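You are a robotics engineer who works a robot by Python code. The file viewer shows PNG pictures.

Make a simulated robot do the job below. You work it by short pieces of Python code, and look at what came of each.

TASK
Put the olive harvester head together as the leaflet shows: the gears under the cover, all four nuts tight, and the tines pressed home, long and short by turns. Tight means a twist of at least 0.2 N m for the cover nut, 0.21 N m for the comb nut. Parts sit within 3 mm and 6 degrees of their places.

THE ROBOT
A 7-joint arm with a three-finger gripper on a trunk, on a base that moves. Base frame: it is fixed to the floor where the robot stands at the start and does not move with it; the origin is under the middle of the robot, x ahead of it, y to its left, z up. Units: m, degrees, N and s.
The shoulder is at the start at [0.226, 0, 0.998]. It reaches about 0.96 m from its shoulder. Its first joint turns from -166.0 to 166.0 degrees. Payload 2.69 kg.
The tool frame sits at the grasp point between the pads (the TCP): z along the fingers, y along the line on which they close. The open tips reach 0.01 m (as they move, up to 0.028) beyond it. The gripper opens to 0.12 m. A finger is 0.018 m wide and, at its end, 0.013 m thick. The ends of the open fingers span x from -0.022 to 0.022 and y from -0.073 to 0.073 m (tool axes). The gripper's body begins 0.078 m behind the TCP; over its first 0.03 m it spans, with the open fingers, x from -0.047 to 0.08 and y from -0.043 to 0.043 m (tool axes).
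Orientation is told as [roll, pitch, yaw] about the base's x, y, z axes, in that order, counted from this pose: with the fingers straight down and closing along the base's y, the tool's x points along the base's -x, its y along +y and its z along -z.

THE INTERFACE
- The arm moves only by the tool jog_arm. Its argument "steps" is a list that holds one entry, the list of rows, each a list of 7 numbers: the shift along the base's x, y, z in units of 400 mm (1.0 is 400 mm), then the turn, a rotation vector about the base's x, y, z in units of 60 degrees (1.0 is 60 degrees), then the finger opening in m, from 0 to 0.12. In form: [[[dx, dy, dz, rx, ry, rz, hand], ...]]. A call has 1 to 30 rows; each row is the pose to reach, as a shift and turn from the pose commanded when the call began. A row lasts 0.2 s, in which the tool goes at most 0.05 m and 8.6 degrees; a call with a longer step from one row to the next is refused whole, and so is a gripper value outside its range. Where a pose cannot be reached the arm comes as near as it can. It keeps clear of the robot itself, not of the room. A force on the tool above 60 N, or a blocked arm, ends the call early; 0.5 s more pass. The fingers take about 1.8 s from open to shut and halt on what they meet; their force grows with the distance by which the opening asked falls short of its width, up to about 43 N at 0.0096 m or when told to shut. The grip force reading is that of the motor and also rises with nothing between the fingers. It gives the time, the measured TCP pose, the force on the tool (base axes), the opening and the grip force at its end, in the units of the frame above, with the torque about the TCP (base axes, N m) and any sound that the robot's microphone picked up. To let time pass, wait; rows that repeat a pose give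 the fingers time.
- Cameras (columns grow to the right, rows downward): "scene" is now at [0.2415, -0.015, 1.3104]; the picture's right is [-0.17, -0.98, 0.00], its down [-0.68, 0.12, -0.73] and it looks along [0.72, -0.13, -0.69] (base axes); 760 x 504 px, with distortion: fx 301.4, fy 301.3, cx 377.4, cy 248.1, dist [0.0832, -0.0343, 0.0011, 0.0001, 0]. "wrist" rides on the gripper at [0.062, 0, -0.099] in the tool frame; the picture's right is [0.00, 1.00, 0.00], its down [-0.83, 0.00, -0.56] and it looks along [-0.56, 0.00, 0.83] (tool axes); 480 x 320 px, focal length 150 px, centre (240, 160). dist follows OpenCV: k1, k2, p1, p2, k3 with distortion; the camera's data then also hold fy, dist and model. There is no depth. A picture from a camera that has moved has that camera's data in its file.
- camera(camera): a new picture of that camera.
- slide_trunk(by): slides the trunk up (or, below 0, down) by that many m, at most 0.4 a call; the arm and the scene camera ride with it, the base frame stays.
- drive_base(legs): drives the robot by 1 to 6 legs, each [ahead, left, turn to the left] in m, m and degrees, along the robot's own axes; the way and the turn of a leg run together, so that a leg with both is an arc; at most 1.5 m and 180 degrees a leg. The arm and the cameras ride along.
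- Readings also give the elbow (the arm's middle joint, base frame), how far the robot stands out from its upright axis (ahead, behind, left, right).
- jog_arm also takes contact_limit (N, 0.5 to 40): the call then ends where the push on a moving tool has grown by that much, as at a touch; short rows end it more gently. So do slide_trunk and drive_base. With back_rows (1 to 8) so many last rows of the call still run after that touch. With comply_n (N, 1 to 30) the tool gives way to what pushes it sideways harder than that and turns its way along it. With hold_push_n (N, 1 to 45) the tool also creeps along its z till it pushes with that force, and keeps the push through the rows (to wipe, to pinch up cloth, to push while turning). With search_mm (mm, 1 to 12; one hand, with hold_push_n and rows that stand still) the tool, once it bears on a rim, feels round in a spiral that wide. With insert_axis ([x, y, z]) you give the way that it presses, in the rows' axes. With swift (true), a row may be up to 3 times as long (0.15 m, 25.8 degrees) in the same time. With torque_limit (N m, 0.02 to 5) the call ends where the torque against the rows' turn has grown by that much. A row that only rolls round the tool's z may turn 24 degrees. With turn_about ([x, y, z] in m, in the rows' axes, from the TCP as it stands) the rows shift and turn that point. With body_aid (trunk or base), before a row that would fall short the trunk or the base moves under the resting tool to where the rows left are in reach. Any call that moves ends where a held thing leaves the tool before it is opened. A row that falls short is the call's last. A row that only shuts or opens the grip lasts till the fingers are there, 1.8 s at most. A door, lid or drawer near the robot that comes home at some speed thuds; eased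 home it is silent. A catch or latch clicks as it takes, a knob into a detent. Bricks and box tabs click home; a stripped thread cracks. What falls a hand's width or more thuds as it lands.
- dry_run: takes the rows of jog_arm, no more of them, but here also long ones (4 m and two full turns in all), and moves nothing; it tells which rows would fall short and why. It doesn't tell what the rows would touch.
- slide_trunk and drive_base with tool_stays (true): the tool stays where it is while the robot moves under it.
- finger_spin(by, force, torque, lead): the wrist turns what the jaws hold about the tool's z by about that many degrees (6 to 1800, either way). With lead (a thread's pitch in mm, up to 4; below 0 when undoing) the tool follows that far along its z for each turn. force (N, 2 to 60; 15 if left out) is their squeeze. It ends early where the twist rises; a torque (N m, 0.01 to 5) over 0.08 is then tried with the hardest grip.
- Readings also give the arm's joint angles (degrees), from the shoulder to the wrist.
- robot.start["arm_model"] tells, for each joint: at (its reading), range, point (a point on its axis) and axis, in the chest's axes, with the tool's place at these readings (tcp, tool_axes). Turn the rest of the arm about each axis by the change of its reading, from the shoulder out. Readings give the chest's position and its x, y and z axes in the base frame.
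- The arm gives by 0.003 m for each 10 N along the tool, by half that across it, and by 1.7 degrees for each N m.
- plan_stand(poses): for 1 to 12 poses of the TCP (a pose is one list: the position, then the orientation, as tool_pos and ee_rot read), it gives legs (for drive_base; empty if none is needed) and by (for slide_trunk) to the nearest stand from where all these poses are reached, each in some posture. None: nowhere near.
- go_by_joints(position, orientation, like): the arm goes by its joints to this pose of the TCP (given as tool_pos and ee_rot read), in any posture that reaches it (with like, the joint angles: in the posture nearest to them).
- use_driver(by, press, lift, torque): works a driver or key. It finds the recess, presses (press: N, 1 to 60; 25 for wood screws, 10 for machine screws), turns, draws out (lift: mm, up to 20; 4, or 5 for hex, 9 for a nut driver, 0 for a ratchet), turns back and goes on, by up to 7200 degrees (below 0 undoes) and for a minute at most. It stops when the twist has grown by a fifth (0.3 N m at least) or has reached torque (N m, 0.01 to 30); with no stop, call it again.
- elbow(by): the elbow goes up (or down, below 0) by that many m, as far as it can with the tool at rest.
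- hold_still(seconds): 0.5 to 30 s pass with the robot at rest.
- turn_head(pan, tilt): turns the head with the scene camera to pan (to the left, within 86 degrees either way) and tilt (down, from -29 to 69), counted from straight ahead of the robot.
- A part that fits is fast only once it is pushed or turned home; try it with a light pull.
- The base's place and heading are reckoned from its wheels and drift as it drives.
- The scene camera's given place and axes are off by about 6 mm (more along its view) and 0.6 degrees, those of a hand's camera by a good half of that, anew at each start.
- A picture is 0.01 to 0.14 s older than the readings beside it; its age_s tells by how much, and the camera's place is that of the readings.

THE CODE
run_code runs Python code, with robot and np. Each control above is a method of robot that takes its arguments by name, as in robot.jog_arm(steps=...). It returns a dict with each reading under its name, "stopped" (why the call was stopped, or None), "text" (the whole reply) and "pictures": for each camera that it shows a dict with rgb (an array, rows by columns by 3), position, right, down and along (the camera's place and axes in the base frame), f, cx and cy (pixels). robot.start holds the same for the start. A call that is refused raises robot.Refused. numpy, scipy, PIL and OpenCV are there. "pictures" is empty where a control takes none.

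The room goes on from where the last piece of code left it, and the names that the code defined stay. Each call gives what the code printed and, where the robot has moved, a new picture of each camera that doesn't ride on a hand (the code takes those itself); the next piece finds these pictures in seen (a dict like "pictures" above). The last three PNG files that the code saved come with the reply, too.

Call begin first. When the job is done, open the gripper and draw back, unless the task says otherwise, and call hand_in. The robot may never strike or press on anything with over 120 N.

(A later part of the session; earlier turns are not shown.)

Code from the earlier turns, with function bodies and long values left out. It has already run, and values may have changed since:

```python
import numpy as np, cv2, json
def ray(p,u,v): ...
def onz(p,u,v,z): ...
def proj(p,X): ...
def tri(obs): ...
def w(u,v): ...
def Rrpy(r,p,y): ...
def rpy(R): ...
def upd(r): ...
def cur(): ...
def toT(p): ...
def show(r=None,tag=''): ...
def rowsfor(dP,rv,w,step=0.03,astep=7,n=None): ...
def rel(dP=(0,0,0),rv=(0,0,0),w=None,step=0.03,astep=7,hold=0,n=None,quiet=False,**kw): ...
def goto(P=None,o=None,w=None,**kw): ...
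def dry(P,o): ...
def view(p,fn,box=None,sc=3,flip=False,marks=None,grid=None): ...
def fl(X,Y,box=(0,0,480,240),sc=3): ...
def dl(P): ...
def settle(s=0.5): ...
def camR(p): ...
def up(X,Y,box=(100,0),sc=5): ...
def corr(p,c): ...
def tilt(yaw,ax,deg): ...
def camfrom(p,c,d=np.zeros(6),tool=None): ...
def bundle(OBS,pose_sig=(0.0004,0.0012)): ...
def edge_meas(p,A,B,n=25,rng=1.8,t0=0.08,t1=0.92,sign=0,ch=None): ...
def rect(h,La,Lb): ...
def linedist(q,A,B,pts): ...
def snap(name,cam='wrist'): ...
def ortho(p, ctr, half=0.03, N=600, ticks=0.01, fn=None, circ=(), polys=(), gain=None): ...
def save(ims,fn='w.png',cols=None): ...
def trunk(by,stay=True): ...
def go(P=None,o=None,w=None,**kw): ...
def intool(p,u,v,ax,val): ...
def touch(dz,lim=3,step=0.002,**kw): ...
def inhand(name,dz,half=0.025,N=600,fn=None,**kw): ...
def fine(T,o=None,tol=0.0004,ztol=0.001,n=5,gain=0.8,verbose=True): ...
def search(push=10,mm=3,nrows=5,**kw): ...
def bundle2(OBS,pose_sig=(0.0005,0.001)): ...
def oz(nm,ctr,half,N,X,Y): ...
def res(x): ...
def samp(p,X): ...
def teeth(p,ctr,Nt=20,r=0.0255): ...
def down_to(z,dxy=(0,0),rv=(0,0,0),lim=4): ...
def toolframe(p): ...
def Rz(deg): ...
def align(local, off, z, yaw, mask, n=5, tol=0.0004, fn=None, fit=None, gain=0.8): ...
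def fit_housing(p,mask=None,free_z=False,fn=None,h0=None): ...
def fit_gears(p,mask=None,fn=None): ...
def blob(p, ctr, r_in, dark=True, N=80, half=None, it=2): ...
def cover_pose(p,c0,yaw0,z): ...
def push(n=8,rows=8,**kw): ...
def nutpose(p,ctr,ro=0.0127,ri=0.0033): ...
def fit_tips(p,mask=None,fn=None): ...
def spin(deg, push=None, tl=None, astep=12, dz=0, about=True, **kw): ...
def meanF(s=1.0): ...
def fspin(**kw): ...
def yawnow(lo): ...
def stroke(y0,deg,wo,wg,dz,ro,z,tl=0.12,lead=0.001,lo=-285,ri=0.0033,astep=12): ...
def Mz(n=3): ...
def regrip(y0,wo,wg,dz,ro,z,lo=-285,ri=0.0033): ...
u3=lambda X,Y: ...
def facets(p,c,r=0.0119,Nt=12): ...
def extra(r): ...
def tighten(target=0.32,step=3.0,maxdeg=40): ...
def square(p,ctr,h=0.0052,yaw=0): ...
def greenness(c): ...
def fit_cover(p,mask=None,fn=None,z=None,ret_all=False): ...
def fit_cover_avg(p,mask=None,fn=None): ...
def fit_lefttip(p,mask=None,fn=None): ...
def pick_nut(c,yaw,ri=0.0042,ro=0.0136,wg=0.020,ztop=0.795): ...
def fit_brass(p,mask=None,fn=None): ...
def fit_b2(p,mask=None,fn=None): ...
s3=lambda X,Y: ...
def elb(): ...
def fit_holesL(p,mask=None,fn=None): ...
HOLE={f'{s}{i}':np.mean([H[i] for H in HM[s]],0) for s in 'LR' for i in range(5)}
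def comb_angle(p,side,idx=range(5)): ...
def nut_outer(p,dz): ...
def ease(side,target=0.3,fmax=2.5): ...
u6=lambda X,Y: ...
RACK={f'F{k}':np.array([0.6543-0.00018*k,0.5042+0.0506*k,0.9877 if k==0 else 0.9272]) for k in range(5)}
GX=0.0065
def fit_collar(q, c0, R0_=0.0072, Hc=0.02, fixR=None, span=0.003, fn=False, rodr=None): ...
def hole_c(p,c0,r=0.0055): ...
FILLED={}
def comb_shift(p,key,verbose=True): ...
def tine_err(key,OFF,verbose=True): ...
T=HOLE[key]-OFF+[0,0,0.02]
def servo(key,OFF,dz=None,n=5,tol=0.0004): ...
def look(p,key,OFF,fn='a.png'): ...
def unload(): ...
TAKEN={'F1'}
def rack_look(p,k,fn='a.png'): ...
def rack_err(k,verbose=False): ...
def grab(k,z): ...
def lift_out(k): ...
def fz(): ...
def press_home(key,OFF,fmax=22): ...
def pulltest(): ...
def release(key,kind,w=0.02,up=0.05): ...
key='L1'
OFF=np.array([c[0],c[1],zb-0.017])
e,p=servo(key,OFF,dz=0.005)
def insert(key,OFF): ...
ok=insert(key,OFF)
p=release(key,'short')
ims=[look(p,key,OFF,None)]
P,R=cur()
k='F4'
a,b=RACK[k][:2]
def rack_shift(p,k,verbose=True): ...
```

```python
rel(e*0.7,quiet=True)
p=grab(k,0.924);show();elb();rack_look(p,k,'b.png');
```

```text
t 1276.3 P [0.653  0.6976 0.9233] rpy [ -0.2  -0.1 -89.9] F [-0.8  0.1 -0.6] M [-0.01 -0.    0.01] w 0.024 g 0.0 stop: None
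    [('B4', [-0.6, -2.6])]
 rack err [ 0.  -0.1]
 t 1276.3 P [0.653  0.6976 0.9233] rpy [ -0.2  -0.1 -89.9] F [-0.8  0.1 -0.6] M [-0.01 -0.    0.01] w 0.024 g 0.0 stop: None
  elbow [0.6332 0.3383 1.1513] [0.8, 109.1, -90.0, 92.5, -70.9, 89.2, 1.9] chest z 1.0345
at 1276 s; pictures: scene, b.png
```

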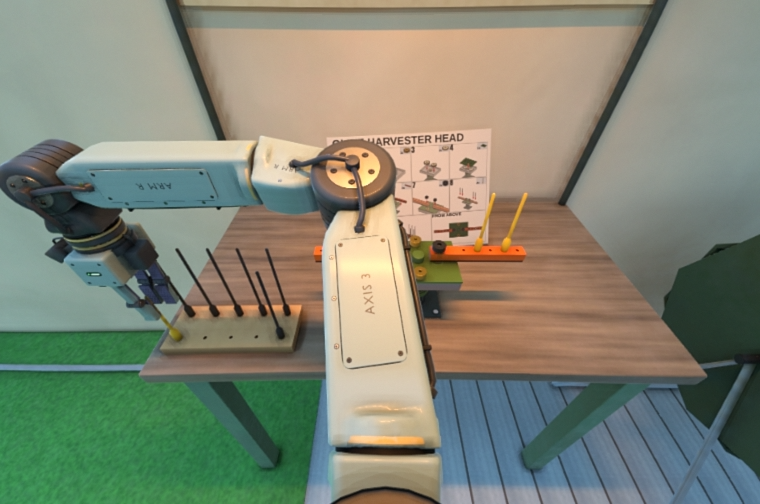

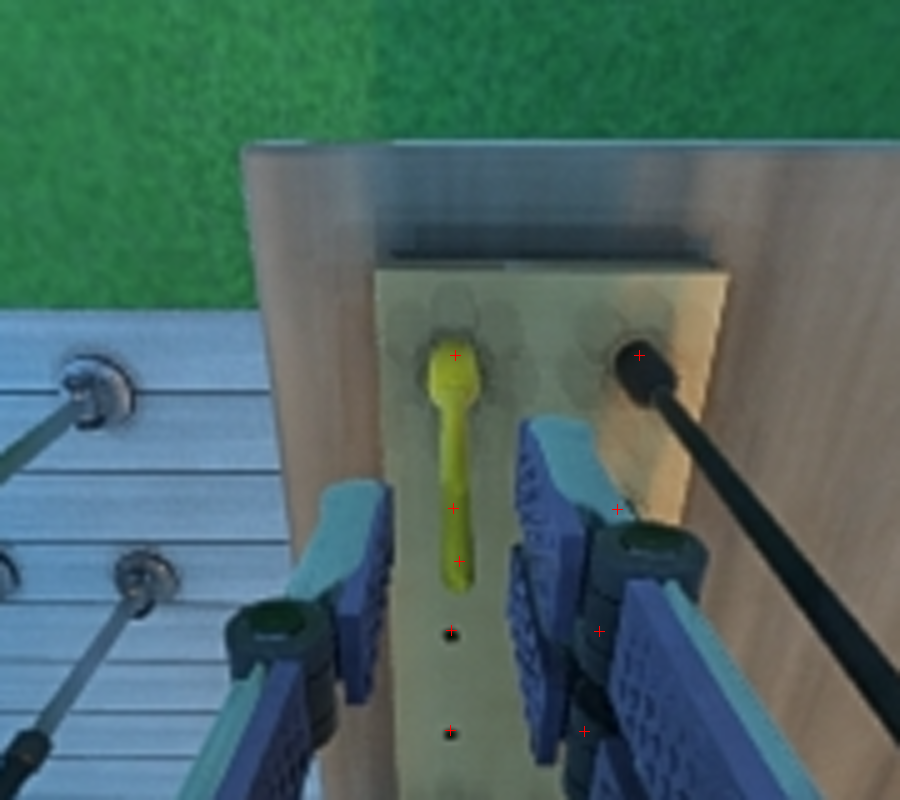

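```python
zg=lift_out(k);zb=0.80-zg;print('zb',zb)
P,R=cur();go([P[0],P[1],1.03],[0,0,-90]);go([0.60,P[1],1.10],[0,0,-90])
key='L3';H=HOLE[key]
go([0.60,0.45,1.12],[0,0,-30])
go([0.66,H[1],1.12],[0,0,0]);go([H[0]+0.0066,H[1],1.10],[0,0,0],step=0.02);settle();elb()
p=snap('A');c,R_=fit_collar(toolframe(p),[-0.0066,0.0003,zb]);print(c,R_)
OFF=np.array([c[0],c[1],zb-0.017])
e,p=servo(key,OFF,dz=0.005,tol=0.0005)
c2,R_=fit_collar(toolframe(p),[-0.0066,0.0003,zb]);print(c2,R_)
look(p,key,OFF,'b.png')
assert np.abs(c2-c).max()<0.001
ok=insert(key,OFF);print(ok)
```

```text
t 1278.1 P [0.6531 0.6977 0.9232] rpy [ -0.2  -0.1 -89.9] F [-0.7 -1.2 -1. ] M [0.01 0.   0.  ] w 0.0057 g 41.8 stop: None
 t 1279.8 P [0.6544 0.6978 0.9527] rpy [ -0.2  -0.1 -89.9] F [0.5 0.8 0.6] M [0.01 0.01 0.  ] w 0.0057 g 41.6 stop: None
zb -0.12319999999999998
 t 1280.9 P [0.6542 0.6983 1.0276] rpy [ -0.2   0.  -89.9] F [ 0.1 -0.1  0.6] M [-0.03  0.01  0.  ] w 0.0057 g 41.3 stop: None
 t 1282.1 P [0.5969 0.6982 1.1023] rpy [  0.4   0.1 -89.9] F [ 0.6 -1.   0.3] M [ 0.01 -0.01  0.01] w 0.0057 g 41.3 stop: None
 t 1284.4 P [0.6014 0.4481 1.1188] rpy [  0.1   0.4 -30.1] F [-0.4 -0.7 -0.5] M [-0.04  0.02  0.01] w 0.0057 g 41.2 stop: None
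 t 1285.9 P [0.6602 0.4017 1.1207] rpy [-0.1 -0.2 -0.3] F [-0.2 -0.2  0.8] M [ 0.02 -0.05  0.  ] w 0.0057 g 41.6 stop: None
 t 1287.6 P [0.7708 0.3975 1.1008] rpy [-0.1  0.   0.1] F [0.9 0.4 0.5] M [-0.    0.03  0.03] w 0.0057 g 41.1 stop: None
  elbow [0.5754 0.1385 1.179 ] [36.6, 111.4, -65.9, 86.4, -68.3, 113.8, -120.6] chest z 1.0334
[-0.0078  0.0004 -0.1232] 0.007106972436629556
    [('L0', [-0.9, -1.1]), ('L2', [-0.9, -1.3]), ('L4', [-1.0, -1.2])]
 err [ -0.4   1.  -20.2]
 err [-0.7 -0.1 -4.8]
 err [ 0.1  0.1 -3.8]
 err [-0.6  0.2 -5.2]
 err [ 0.5  0.  -6.3]
[-0.0074  0.0003 -0.1232] 0.0071309585548014615
 pre [ 0.4 -0.9 -4.6]
 t 1293.6 P [0.769  0.3992 1.0708] rpy [-0.2  0.   0.1] F [-0.4 -1.2  1.6] M [-0.01 -0.01  0.01] w 0.0057 g 41.5 stop: None
 in [-0.4 -0.5  9.9]
 start [-0.4 -0.5  9.9]
 t 1294.7 P [0.7698 0.3997 1.0672] rpy [-0.2 -0.1  0.1] F [ 0.6 -0.3  4.1] M [-0.02 -0.07  0.  ] w 0.0057 g 41.7 stop: None
 mid [-0.2 -0.7 13.5]
 t 1296.0 P [0.7685 0.4008 1.0654] rpy [-0.2  0.   0.1] F [0.2 0.2 6.9] M [-0.04 -0.06 -0.01] w 0.0057 g 41.1 stop: None
 t 1296.6 P [0.7696 0.4005 1.0646] rpy [ 0.  -0.2  0.2] F [0.1 0.5 8.5] M [ 0.01  0.06 -0.03] w 0.0057 g 41.5 stop: None
 t 1297.1 P [0.7685 0.4005 1.0636] rpy [-0.1 -0.3  0.1] F [ 0.5  0.2 12.1] M [-0.06 -0.01  0.02] w 0.0057 g 40.5 stop: None
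 t 1297.8 P [0.7696 0.402  1.0611] rpy [-0.1 -0.2  0.2] F [-0.1 -0.2  9.6] M [-0.07  0.06  0.02] w 0.0057 g 41.2 stop: None heard: snap
 t 1298.3 P [0.769  0.4003 1.0584] rpy [ 0.1 -0.2  0.1] F [ 0.2 -1.1 10.5] M [-0.    0.03 -0.01] w 0.0057 g 41.5 stop: None
 t 1298.8 P [0.7685 0.4006 1.0581] rpy [-0.1 -0.5  0.1] F [ 1.2 -0.9 14.4] M [-0.04  0.04  0.02] w 0.0057 g 41.7 stop: None
 snapped True
 t 1299.6 P [0.7698 0.4002 1.0594] rpy [-0.2  0.1 -0. ] F [-0.9 -0.2 -1.9] M [ 0.02  0.02 -0.01] w 0.0057 g 41.4 stop: None
 t 1300.1 P [0.7692 0.4013 1.0593] rpy [-0.2  0.2 -0. ] F [-1.3  0.6 -3.9] M [ 0.02  0.08 -0.01] w 0.0057 g 41.6 stop: None
 pull holds True
 t 1300.6 P [0.7689 0.4014 1.0591] rpy [-0.3  0.  -0. ] F [-1.   0.7 -0.5] M [-0.07  0.1   0.03] w 0.0057 g 41.0 stop: None
 end [-0.8 -0.5 21.6]
True
at 1301 s; pictures: scene, b.png, a.png
```

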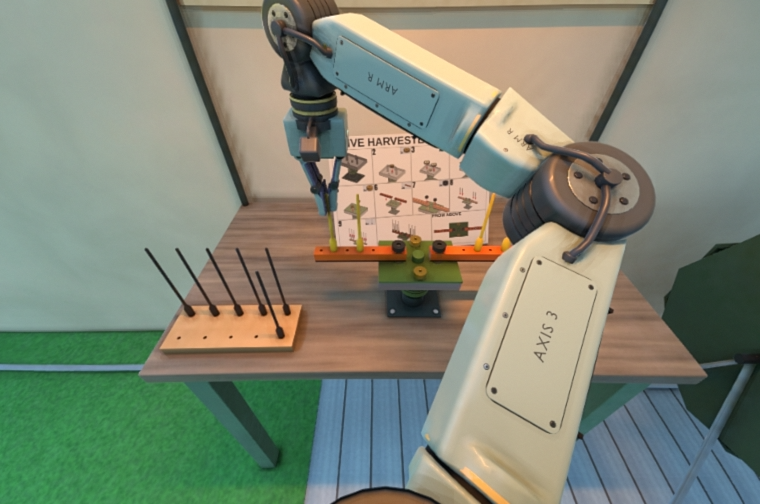

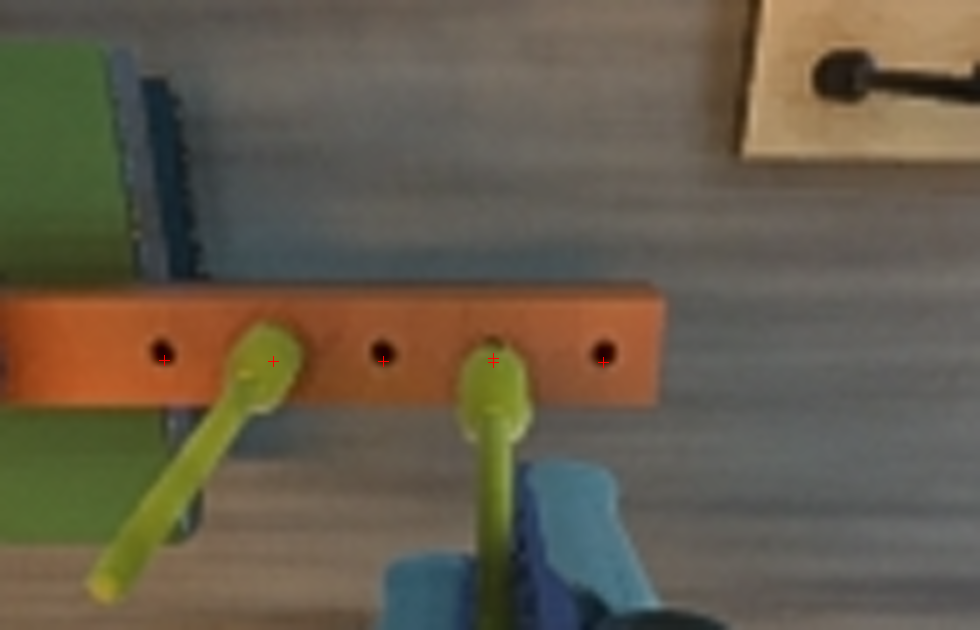

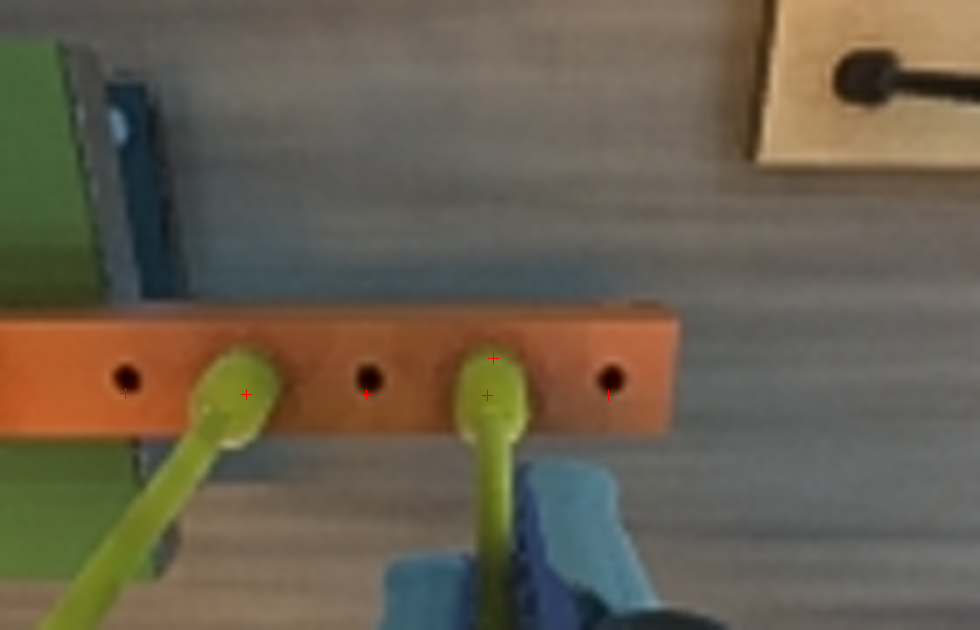

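```python
p=release(key,'short');ims=[look(p,key,OFF,None)];print('comb',comb_angle(p,'L',[0,2,4])[0])
for kk in ['L1','L3']:
    c,R_=fit_collar(p,HOLE[kk],0.0072,fixR=0.0072);print(kk,np.round((c-HOLE[kk])*1000,1))
print(comb_shift(p,'L1'))
P,R=cur();go([0.655,P[1],1.12],[0,0,0],w=0.024)
for kk in ['R4','R2','R0','L0','L2','L4']:
    for yaw in (0,-15):
        print(kk,yaw,dry([HOLE[kk][0]+0.0066,HOLE[kk][1],1.15],[0,0,yaw])[:150])
k='F0';a,b=RACK[k][:2]
go([a,b-GX,1.10],[0,0,-90]);go([a,b-GX,1.035],[0,0,-90],step=0.02);settle();elb()
e,p=rack_err(k,True);rack_look(p,k,'b.png');save(ims,'a.png')
```

```text
t 1301.8 P [0.7695 0.3984 1.059 ] rpy [-0.2  0.   0. ] F [-0.  -0.4 -0.1] M [ 0.   -0.03 -0.03] w 0.02 g 0.0 stop: None
 t 1303.0 P [0.7691 0.4    1.1105] rpy [-0.2  0.   0. ] F [-1.1  0.2  0.1] M [-0.01 -0.03  0.02] w 0.02 g 0.2 stop: None
comb 0.5268204627036789
L1 [-0.1 -1.   0. ]
L3 [0.2 0.4 0. ]
    [('L0', [-1.3, 0.1]), ('L2', [-1.3, -0.2]), ('L4', [-1.6, -0.2])]
[-0.0013 -0.0002  0.    ]
 t 1304.3 P [0.6535 0.3978 1.1183] rpy [-0.1 -0.2  0.1] F [-0.5 -0.2  0.8] M [-0.03 -0.01  0.02] w 0.024 g 0.1 stop: None
R4 0 would fall short: row 8 (row 8: joint 6, 7 at its end (1 is at the shoulder); short by 0.007 m and 0.0 degrees; another posture of the arm reaches the
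R4 -15 every row is in reach
R2 0 every row is in reach
R2 -15 every row is in reach
R0 0 every row is in reach
R0 -15 every row is in reach
L0 0 every row is in reach
L0 -15 every row is in reach
L2 0 every row is in reach
L2 -15 every row is in reach
L4 0 every row is in reach
L4 -15 every row is in reach
 t 1307.3 P [0.6558 0.4996 1.0992] rpy [  0.6   0.3 -90. ] F [-0.  -1.2 -0.6] M [ 0.   -0.03 -0.01] w 0.024 g 0.1 stop: None
 t 1308.4 P [0.6548 0.4969 1.0353] rpy [ -0.5  -0.3 -89.9] F [-0.9  0.9 -0.1] M [0.   0.   0.02] w 0.024 g 0.1 stop: None
  elbow [0.5757 0.1564 1.2007] [34.5, 115.7, -70.3, 108.8, -58.7, 98.9, -8.3] chest z 1.0332
    [('F1', [0.3, 0.6]), ('B0', [0.1, 0.8]), ('B1', [-0.2, 0.5]), ('B2', [-0.3, 0.6])]
 rack err [-0.5  1.7]
at 1309 s; pictures: scene, b.png, a.png
```

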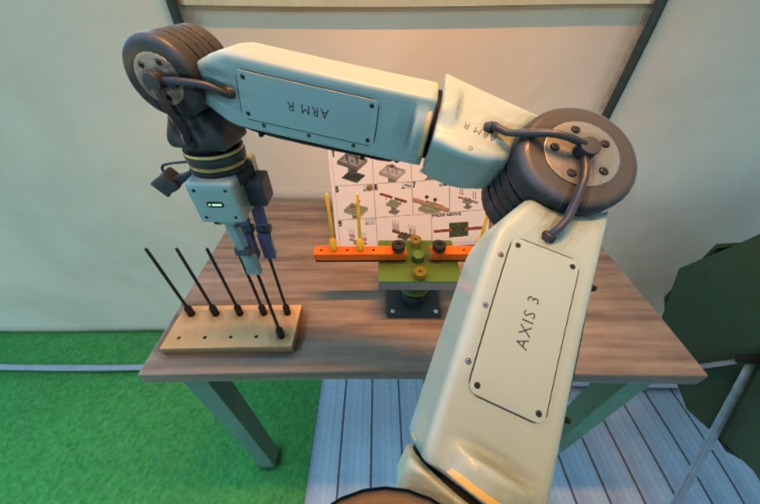

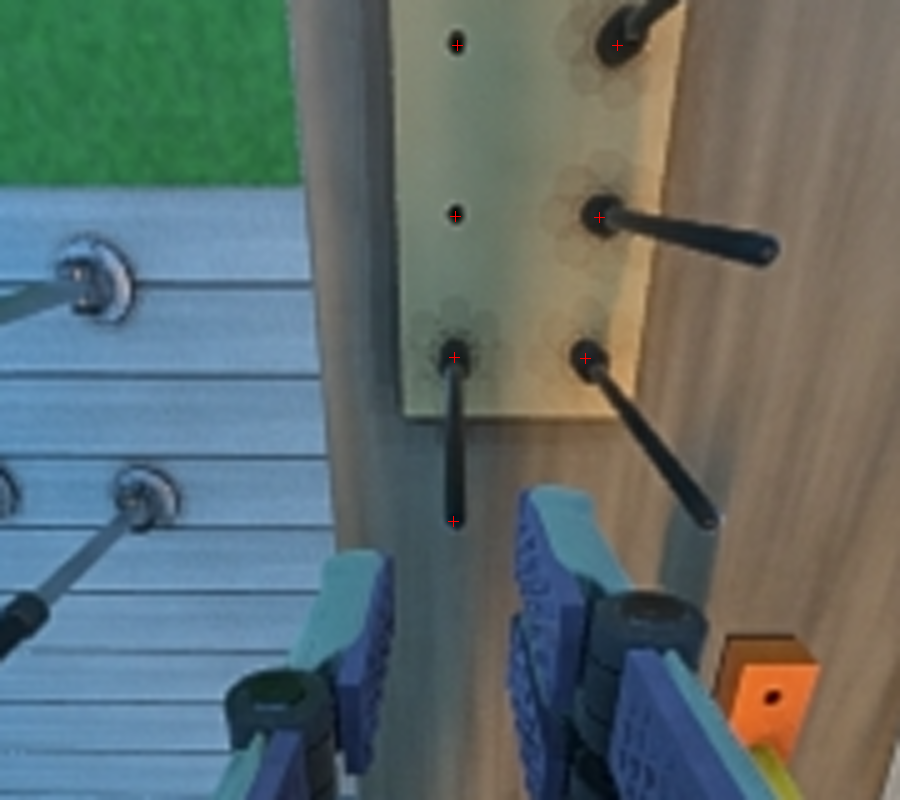

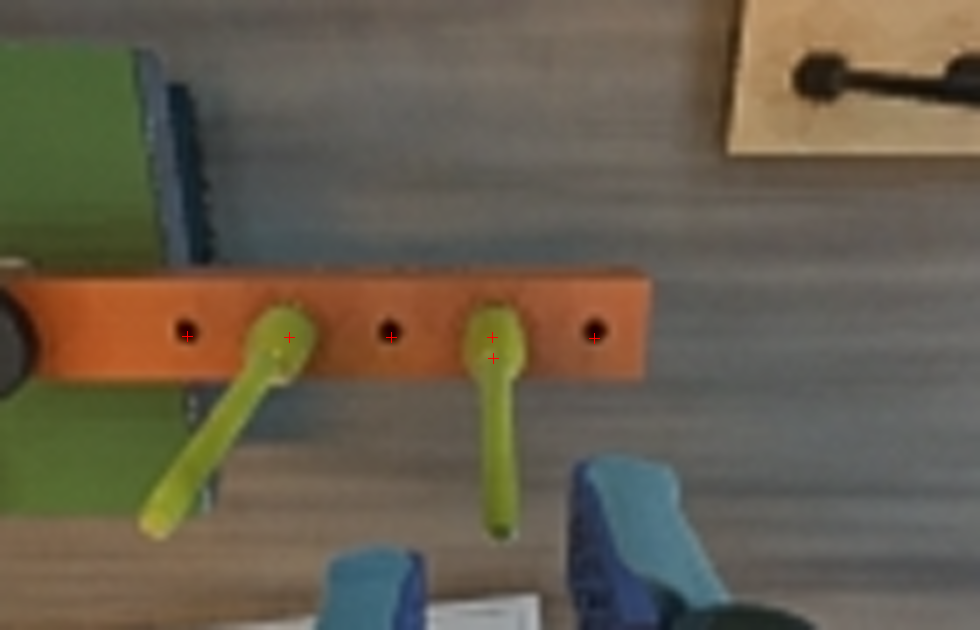

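```python
rel(e*0.7,quiet=True)
p=grab(k,0.977);show();elb();rack_look(p,k,'b.png');
```

```text
t 1312.3 P [0.6525 0.4999 0.9784] rpy [ -0.5  -0.3 -89.9] F [ 0.5 -0.1  0. ] M [-0.02 -0.02  0.  ] w 0.024 g 0.0 stop: None
    [('F1', [-1.7, 1.7]), ('B0', [-1.4, 1.4]), ('B1', [-1.9, 1.6]), ('B2', [-2.3, 1.7])]
 rack err [-0.1 -0.6]
 t 1312.3 P [0.6525 0.4999 0.9784] rpy [ -0.5  -0.3 -89.9] F [ 0.5 -0.1  0. ] M [-0.02 -0.02  0.  ] w 0.024 g 0.0 stop: None
  elbow [0.5847 0.15   1.1801] [34.5, 112.0, -75.6, 114.1, -63.6, 93.6, -6.3] chest z 1.0332
at 1312 s; pictures: scene, b.png
```

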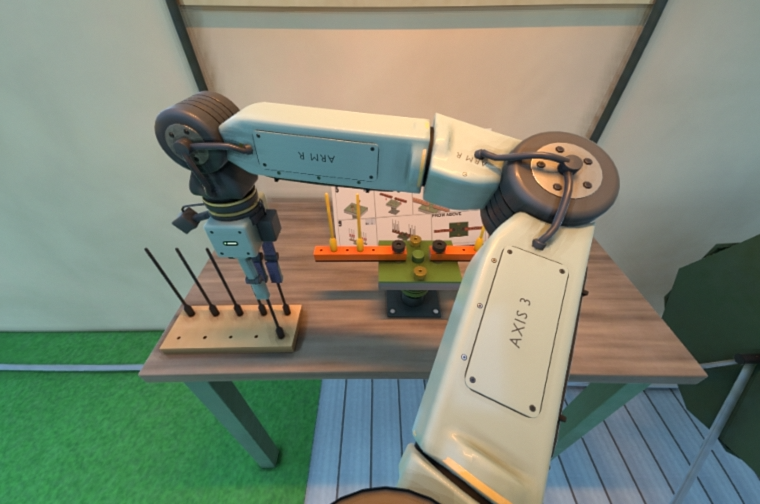

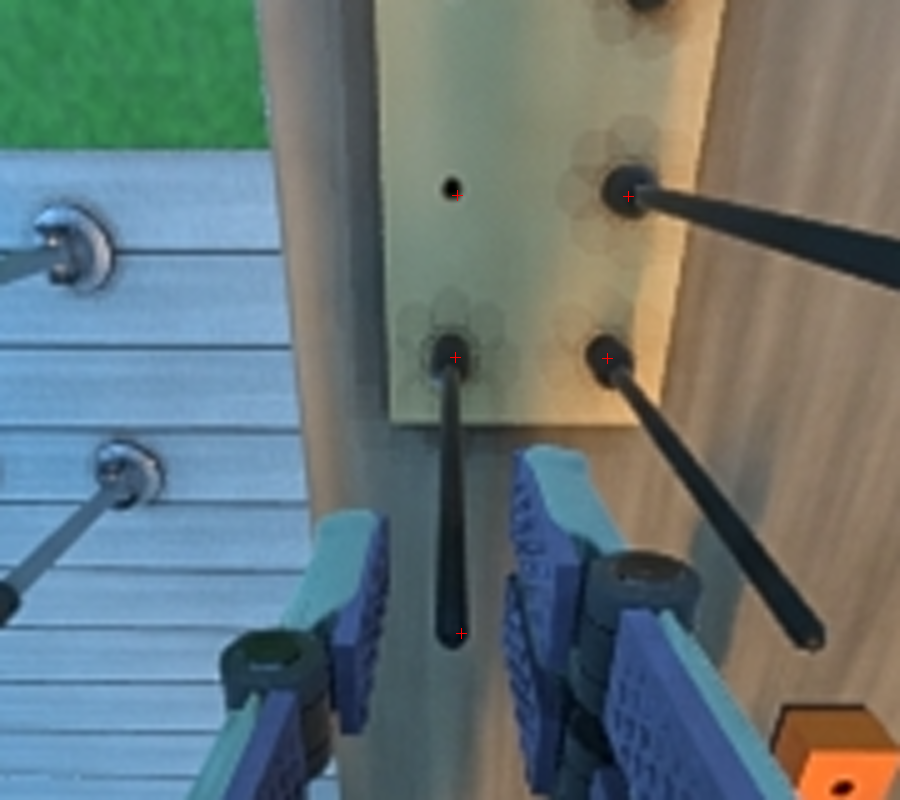

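```python
zg=lift_out(k);zb=0.80-zg;print('zb',zb)
p=snap('B');c0,R_=fit_collar(toolframe(p),[-0.0066,0.0003,zb],0.0068);print('in hand',c0,R_)
P,R=cur();go([P[0],P[1],1.06],[0,0,-90]);go([0.61,P[1],1.13],[0,0,-90])
key='R4';H=HOLE[key];yaw=-15
go([0.62,0.28,1.15],[0,0,-50])
go([0.66,H[1],1.15],[0,0,yaw]);elb()
T=H-Rz(yaw)@np.array([-0.0066,0,0]);go([T[0],T[1],1.152],[0,0,yaw],step=0.02);settle();elb()
p=snap('A');c,R_=fit_collar(toolframe(p),[-0.0066,0.0003,zb],0.0068);print(c,R_)
OFF=np.array([c[0],c[1],zb-0.017]);look(p,key,OFF);print(tine_err(key,OFF)[0])
```

```text
t 1314.1 P [0.6525 0.4995 0.9784] rpy [ -0.5  -0.3 -89.9] F [-0.4 -0.4  1. ] M [-0.01 -0.02 -0.01] w 0.0057 g 41.3 stop: None
 t 1315.8 P [0.6537 0.4987 1.0072] rpy [ -0.5  -0.3 -89.9] F [ 0.6 -0.7  0.1] M [0.01 0.01 0.04] w 0.0057 g 41.8 stop: None
zb -0.1784
in hand [-0.0067  0.0012 -0.1784] 0.006576720280116408
 t 1316.7 P [0.6552 0.4997 1.0592] rpy [  0.    0.2 -90.1] F [-0.3 -1.2 -0.4] M [0.03 0.   0.  ] w 0.0057 g 41.1 stop: None
 t 1317.8 P [0.6086 0.4977 1.1315] rpy [  0.3  -0.2 -89.9] F [0.4 0.4 0.5] M [-0.02 -0.02 -0.01] w 0.0057 g 41.1 stop: None
 t 1319.9 P [0.6216 0.281  1.1485] rpy [  0.1   0.4 -49.6] F [-0.7  0.2 -0.3] M [-0.04  0.02  0.03] w 0.0057 g 41.4 stop: None
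Traceback (most recent call last):
  File "code140", line 6, in <module>
    go([0.66,H[1],1.15],[0,0,yaw]);elb()
    ~~^^^^^^^^^^^^^^^^^^^^^^^^^^^^
  File "code20", line 6, in go
    if 'every row' not in d:raise RuntimeError(d)
                            ^^^^^^^^^^^^^^^^^^^^^
RuntimeError: would fall short: row 2, 3, 4, 5 (row 2: the arm would meet the robot's body; short by 0.042 m and 6.0 degrees; another posture of the arm reaches the last pose; with body_aid the robot looks for a place from which the rows are in reach)
at 1320 s; pictures: scene
```

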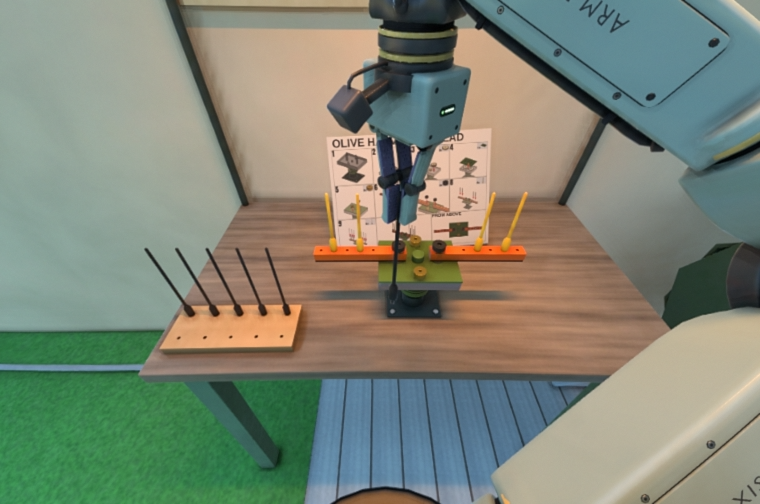

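```python
elb()
for P_ in ([0.70,0.28,1.15],[0.70,0.15,1.15],[0.70,H[1],1.15],[0.68,H[1],1.14],[0.66,H[1],1.12]):
    print(P_,dry(P_,[0,0,-15 if P_[1]<0.2 else -50])[:130])
```

```text
elbow [0.4387 0.0224 1.2096] [68.0, 115.2, -49.2, 107.7, -49.3, 115.5, -70.9] chest z 1.0333
[0.7, 0.28, 1.15] every row is in reach
[0.7, 0.15, 1.15] every row is in reach
[0.7, np.float64(0.037804151477994624), 1.15] would fall short: row 2, 3, 4, 5, 6 (row 2: the arm would meet the robot's body; short by 0.016 m and 2.0 degrees; another posture
[0.68, np.float64(0.037804151477994624), 1.14] would fall short: row 2, 3, 4, 5, 6 (row 2: the arm would meet the robot's body; short by 0.013 m and 2.0 degrees; another posture
[0.66, np.float64(0.037804151477994624), 1.12] would fall short: row 2, 3, 4, 5 (row 2: the arm would meet the robot's body; short by 0.006 m and 1.0 degrees; another posture of
at 1320 s; pictures: scene
```

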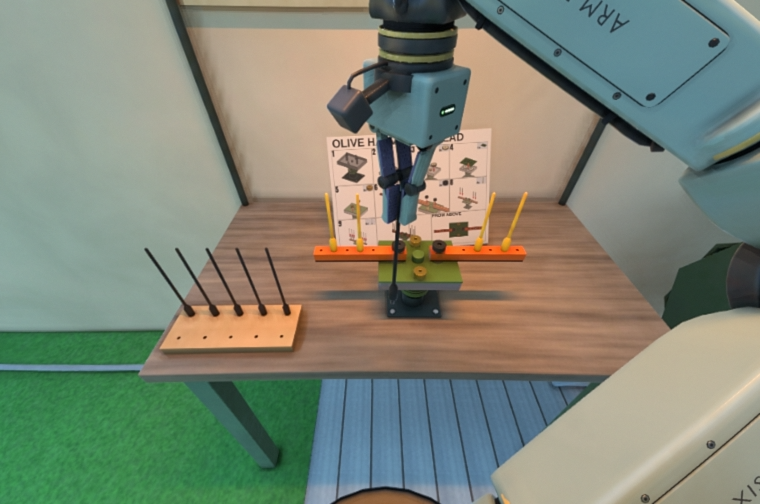

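```python
go([0.68,0.26,1.145],[0,0,-45]);elb()
go([0.70,0.15,1.145],[0,0,-25]);elb()
go([0.70,H[1],1.145],[0,0,yaw]);elb()
T=H-Rz(yaw)@np.array([-0.0066,0,0]);go([T[0],T[1],1.148],[0,0,yaw],step=0.02);settle();elb()
p=snap('A');c,R_=fit_collar(toolframe(p),[-0.0066,0.0003,zb],0.0068);print(c,R_)
OFF=np.array([c[0],c[1],zb-0.017]);look(p,key,OFF);print(tine_err(key,OFF)[0])
```

```text
t 1321.0 P [0.6779 0.2596 1.1478] rpy [ -0.4  -0.6 -45.3] F [-0.3 -0.4  0.4] M [0.   0.   0.01] w 0.0057 g 41.7 stop: None
  elbow [0.452  0.036  1.2121] [64.5, 116.3, -56.3, 98.8, -55.9, 115.4, -84.2] chest z 1.0339
 t 1322.2 P [0.703  0.1472 1.1417] rpy [  0.1   0.7 -25.1] F [-0.2  0.1 -0.3] M [ 0.02 -0.02  0.01] w 0.0057 g 41.0 stop: None
  elbow [0.4164 0.0117 1.2064] [73.3, 116.0, -61.5, 90.1, -60.2, 115.5, -124.0] chest z 1.0337
Traceback (most recent call last):
  File "code142", line 3, in <module>
    go([0.70,H[1],1.145],[0,0,yaw]);elb()
    ~~^^^^^^^^^^^^^^^^^^^^^^^^^^^^^
  File "code20", line 6, in go
    if 'every row' not in d:raise RuntimeError(d)
                            ^^^^^^^^^^^^^^^^^^^^^
RuntimeError: would fall short: row 1, 2, 3 (row 1: the arm would meet the robot's body; short by 0.009 m and 1.0 degrees; another posture of the arm reaches the last pose; with body_aid the robot looks for a place from which the rows are in reach)
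at 1322 s; pictures: scene
```

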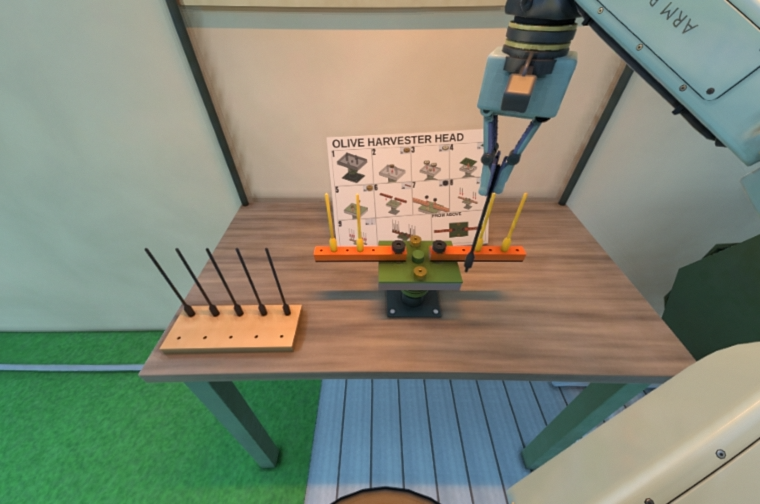

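```python
for P_,y_ in (([0.725,H[1],1.145],-15),([0.725,H[1],1.135],-15),([0.70,H[1],1.125],-15),([0.725,0.1,1.135],-20),([0.73,H[1],1.135],-25)):
    print(P_,dry(P_,[0,0,y_])[:130])
```

```text
[0.725, np.float64(0.037804151477994624), 1.145] would fall short: row 2, 3 (row 2: the arm would meet the robot's body; short by 0.028 m and 3.0 degrees; another posture of the a
[0.725, np.float64(0.037804151477994624), 1.135] every row is in reach
[0.7, np.float64(0.037804151477994624), 1.125] every row is in reach
[0.725, 0.1, 1.135] every row is in reach
[0.73, np.float64(0.037804151477994624), 1.135] every row is in reach
at 1322 s; pictures: scene
```

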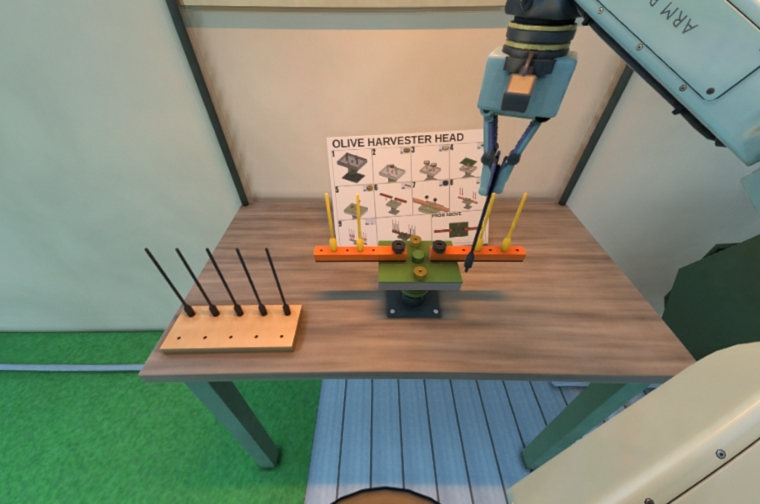

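```python
go([0.725,H[1],1.135],[0,0,yaw]);elb()
T=H-Rz(yaw)@np.array([-0.0066,0,0])
go([0.735,T[1],1.147],[0,0,yaw],step=0.01);elb()
P,R=cur();assert P[2]>1.143
go([T[0],T[1],1.147],[0,0,yaw],step=0.006,contact_limit=3);settle();elb()
p=snap('A');c,R_=fit_collar(toolframe(p),[-0.0066,0.0003,zb],0.0068);print(c,R_)
OFF=np.array([c[0],c[1],zb-0.017]);look(p,key,OFF);print(tine_err(key,OFF)[0])
```

```text
t 1323.6 P [0.7233 0.0397 1.1361] rpy [ -0.1  -0.2 -15.3] F [-0.2  0.6 -0.3] M [-0.02  0.05  0.  ] w 0.0057 g 41.4 stop: None
  elbow [0.4031 0.0037 1.2019] [75.6, 115.9, -67.6, 76.9, -67.7, 115.6, -152.7] chest z 1.034
 t 1324.4 P [0.735  0.0371 1.1477] rpy [  0.2  -0.1 -14.8] F [ 0.2 -0.9 -0.4] M [ 0.01  0.   -0.02] w 0.0057 g 41.7 stop: None
  elbow [0.4135 0.0187 1.2136] [73.3, 118.6, -70.5, 71.6, -66.2, 115.2, -156.0] chest z 1.0341
 t 1326.3 P [0.7723 0.0344 1.1465] rpy [ -0.2  -0.1 -14.8] F [ 0.3 -0.1  0.4] M [ 0.    0.02 -0.01] w 0.0057 g 41.3 stop: None
  elbow [0.4522 0.0384 1.2134] [66.0, 118.8, -74.2, 62.7, -69.5, 115.6, -159.4] chest z 1.0343
[-0.0068  0.0004 -0.1784] 0.006649257675261759
    [('R0', [0.0, -0.6]), ('R2', [-0.1, -0.2])]
[-0.0006  0.0013 -0.0106]
at 1327 s; pictures: scene, a.png
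```

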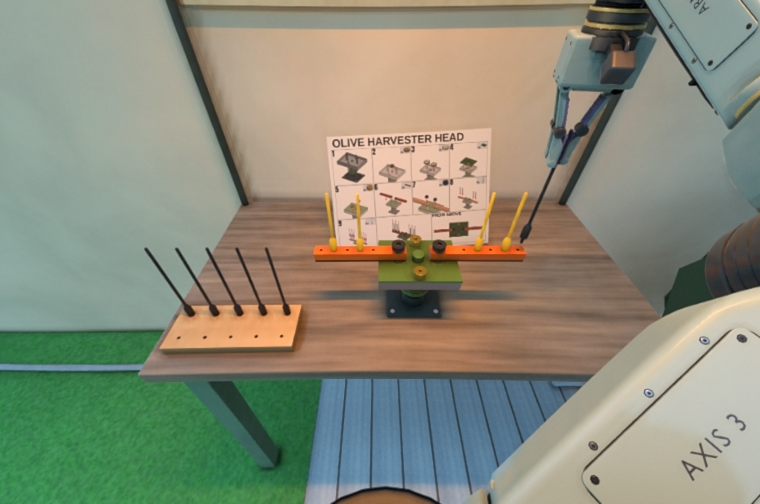

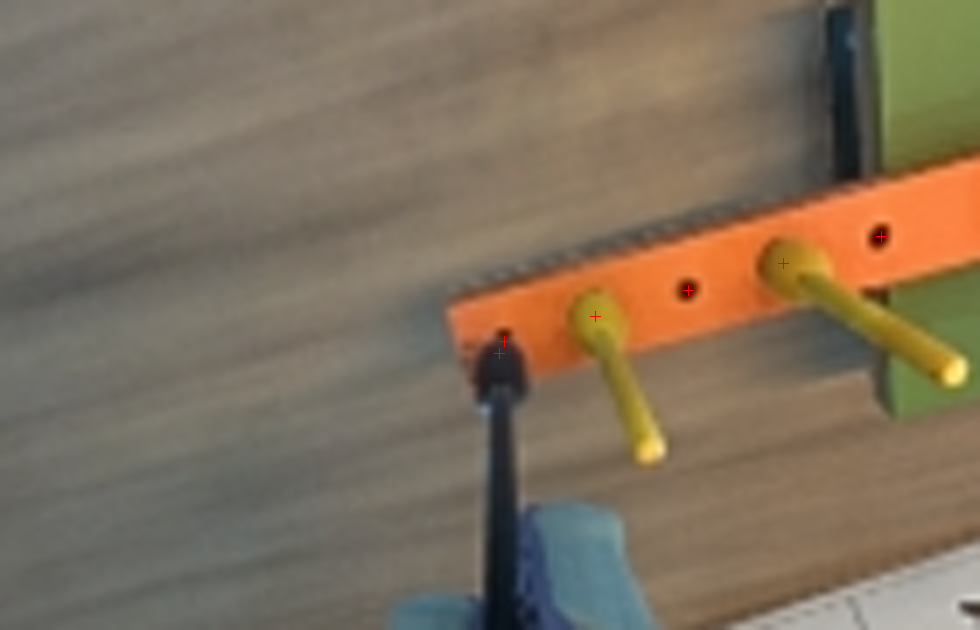

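```python
e,p=servo(key,OFF,dz=0.004,tol=0.0005)
look(p,key,OFF,'b.png')
ok=insert(key,OFF);print(ok)
```

```text
[('R0', [-0.0, -0.6]), ('R2', [-0.1, -0.2])]
 err [ -0.7   1.3 -10.6]
 err [ 0.4  0.7 -5. ]
 err [-0.8 -1.2 -2.4]
 err [ 0.6  0.2 -6. ]
 err [ 0.4  0.2 -3.1]
 pre [ 0.4  0.2 -3.1]
 t 1331.1 P [0.7724 0.0371 1.1262] rpy [ -0.3  -0.2 -14.8] F [0.1 0.1 2.5] M [-0.03 -0.    0.01] w 0.0057 g 40.9 stop: None
 in [-0.6  0.1  9.7]
 start [-0.6  0.1  9.7]
 t 1332.4 P [0.7713 0.0372 1.1214] rpy [ -0.2  -0.2 -14.8] F [ 0.2 -0.8  3. ] M [-0.05 -0.   -0.04] w 0.0057 g 40.8 stop: None
 mid [-0.6 -0.2 14.5]
 t 1332.9 P [0.7721 0.0369 1.1197] rpy [ -0.3  -0.3 -14.8] F [ 0.5 -0.1  6.3] M [-0.07 -0.02 -0.01] w 0.0057 g 41.8 stop: None
 t 1333.4 P [0.7711 0.0367 1.12  ] rpy [ -0.3  -0.3 -14.7] F [-0.5 -0.   7.9] M [-0.05 -0.04  0.01] w 0.0057 g 41.4 stop: None
 t 1333.9 P [0.7721 0.0364 1.1182] rpy [ -0.3  -0.2 -14.9] F [ 0.6 -1.2 10.2] M [-0.07  0.    0.04] w 0.0057 g 42.1 stop: None
 t 1334.4 P [0.7703 0.0367 1.1168] rpy [ -0.1  -0.4 -14.8] F [ 0.8  0.5 11.1] M [-0.03  0.01  0.02] w 0.0057 g 41.1 stop: None
 t 1335.1 P [0.7714 0.0362 1.1136] rpy [ -0.1  -0.2 -14.8] F [1.1 0.4 9. ] M [ 0.04  0.03 -0.01] w 0.0057 g 41.5 stop: None heard: snap
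 t 1335.6 P [0.771  0.0376 1.1136] rpy [ -0.2  -0.4 -14.9] F [ 0.9 -0.4 12.5] M [0.01 0.   0.02] w 0.0057 g 41.5 stop: None
 t 1336.1 P [0.7708 0.0373 1.1134] rpy [ -0.2  -0.4 -14.9] F [ 0.4 -0.1 16.3] M [ 0.02 -0.02 -0.01] w 0.0057 g 41.2 stop: None
 snapped True
 t 1337.1 P [0.7734 0.0356 1.1134] rpy [ -0.2   0.1 -14.8] F [-1.2  0.2 -1.7] M [0.04 0.06 0.02] w 0.0057 g 41.5 stop: None
 t 1337.6 P [0.7735 0.0356 1.1136] rpy [ -0.1   0.1 -14.8] F [-1.2  0.3 -5. ] M [0.05 0.06 0.02] w 0.0057 g 41.3 stop: None
 pull holds True
 t 1338.2 P [0.7735 0.0356 1.1133] rpy [ -0.2   0.  -14.8] F [ 0.8 -0.1  1.7] M [0.   0.   0.02] w 0.0057 g 41.4 stop: None
 end [-0.3 -0.5 22.6]
True
at 1338 s; pictures: scene, b.png, a.png
```

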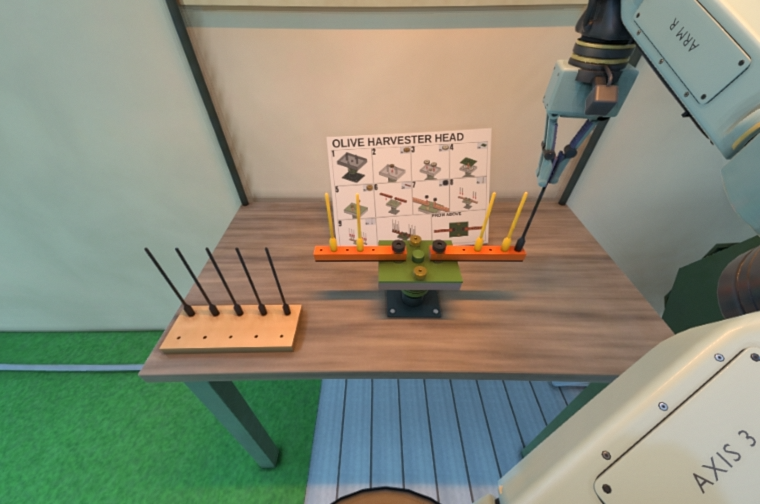

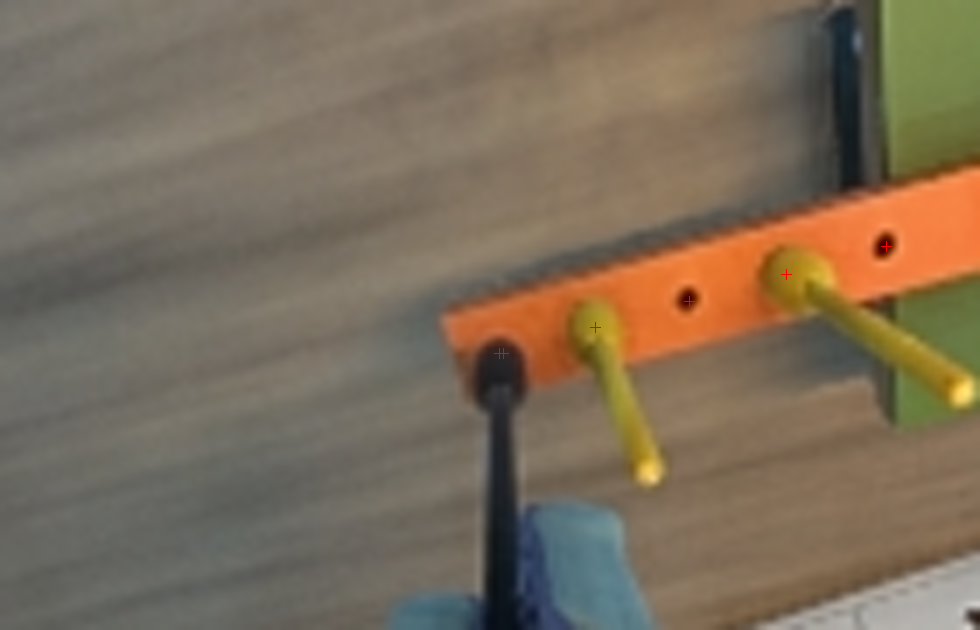

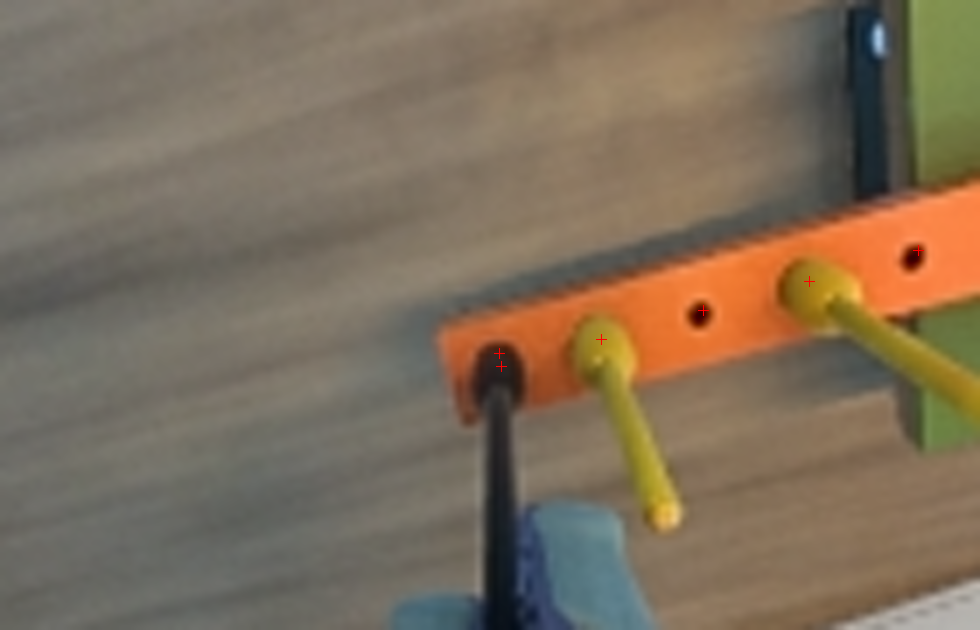

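```python
def release_long(key,yaw):
    rel(w=0.022,hold=2);FILLED[key]='long'
    rel([0,0,0.017],step=0.01)
    p=snap('A')
    d=Rz(yaw)@np.array([-0.06,0,0]);P,R=cur()
    r=go(P+d,[0,0,yaw],step=0.012);return p
p=release_long(key,yaw);ims=[look(p,key,OFF,None)];elb()
go([0.68,0.15,1.12],[0,0,-25],w=0.024);elb()
k='B0';a,b=RACK[k][:2]
go([0.65,0.35,1.10],[0,0,-60]);elb()
go([0.66,b-GX,1.08],[0,0,-90]);elb()
go([a,b-GX,1.06],[0,0,-90]);go([a,b-GX,1.035],[0,0,-90],step=0.02);settle();elb()
e,p=rack_err(k,True);rack_look(p,k,'b.png');save(ims,'a.png')
```

```text
t 1339.2 P [0.7717 0.0354 1.1134] rpy [ -0.2  -0.1 -14.8] F [-0.4 -0.2  0.3] M [0.02 0.01 0.  ] w 0.0223 g 0.0 stop: None
 t 1340.1 P [0.7722 0.0382 1.1303] rpy [ -0.2  -0.1 -14.8] F [ 0.8  0.7 -0.7] M [-0.02  0.01  0.03] w 0.0223 g 0.1 stop: None
 t 1341.6 P [0.7134 0.0518 1.1289] rpy [  0.1  -0.4 -15.3] F [-0.2 -1.1 -0.3] M [ 0.04 -0.01  0.  ] w 0.0223 g 0.0 stop: None
  elbow [0.3958 0.0001 1.2024] [77.6, 115.3, -66.4, 81.3, -66.2, 114.7, -149.8] chest z 1.0326
 t 1342.8 P [0.682  0.1539 1.1235] rpy [ -0.1  -0.1 -24.8] F [0.3 1.3 0.1] M [0.01 0.01 0.  ] w 0.0247 g 0.1 stop: None
  elbow [0.3946 0.0016 1.2035] [77.5, 115.1, -61.0, 97.2, -59.0, 112.6, -122.2] chest z 1.0358
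 t 1344.7 P [0.6499 0.347  1.0979] rpy [  0.1   0.3 -60.2] F [ 0.1 -0.1  0.5] M [-0.01 -0.   -0.01] w 0.0247 g 0.1 stop: None
  elbow [0.4713 0.0511 1.2222] [60.8, 118.5, -59.3, 110.4, -51.1, 104.3, -56.6] chest z 1.0342
 t 1346.3 P [0.6606 0.4995 1.0805] rpy [  0.   -0.1 -89.8] F [-0.  -0.4  0.4] M [-0.01 -0.02 -0.03] w 0.0247 g 0.0 stop: None
  elbow [0.5719 0.1632 1.2147] [33.1, 117.8, -67.1, 103.2, -56.8, 103.4, -10.0] chest z 1.0347
 t 1347.1 P [0.7095 0.4961 1.0591] rpy [ -0.3   0.5 -90.3] F [-0.2  0.  -0.6] M [-0.02  0.01 -0.03] w 0.0247 g 0.0 stop: None
 t 1348.0 P [0.7096 0.4985 1.0343] rpy [  0.5  -0.1 -89.9] F [-0.4  0.2  0.5] M [ 0.    0.04 -0.01] w 0.0247 g 0.1 stop: None
  elbow [0.588  0.1644 1.1897] [31.4, 113.7, -73.5, 100.4, -63.6, 100.4, -14.9] chest z 1.0346
    [('F0', [0.8, 1.9]), ('F1', [1.1, 1.5]), ('B1', [0.2, 1.1]), ('B2', [0.6, 1.7])]
 rack err [1.6 0.8]
at 1348 s; pictures: scene, b.png, a.png
```

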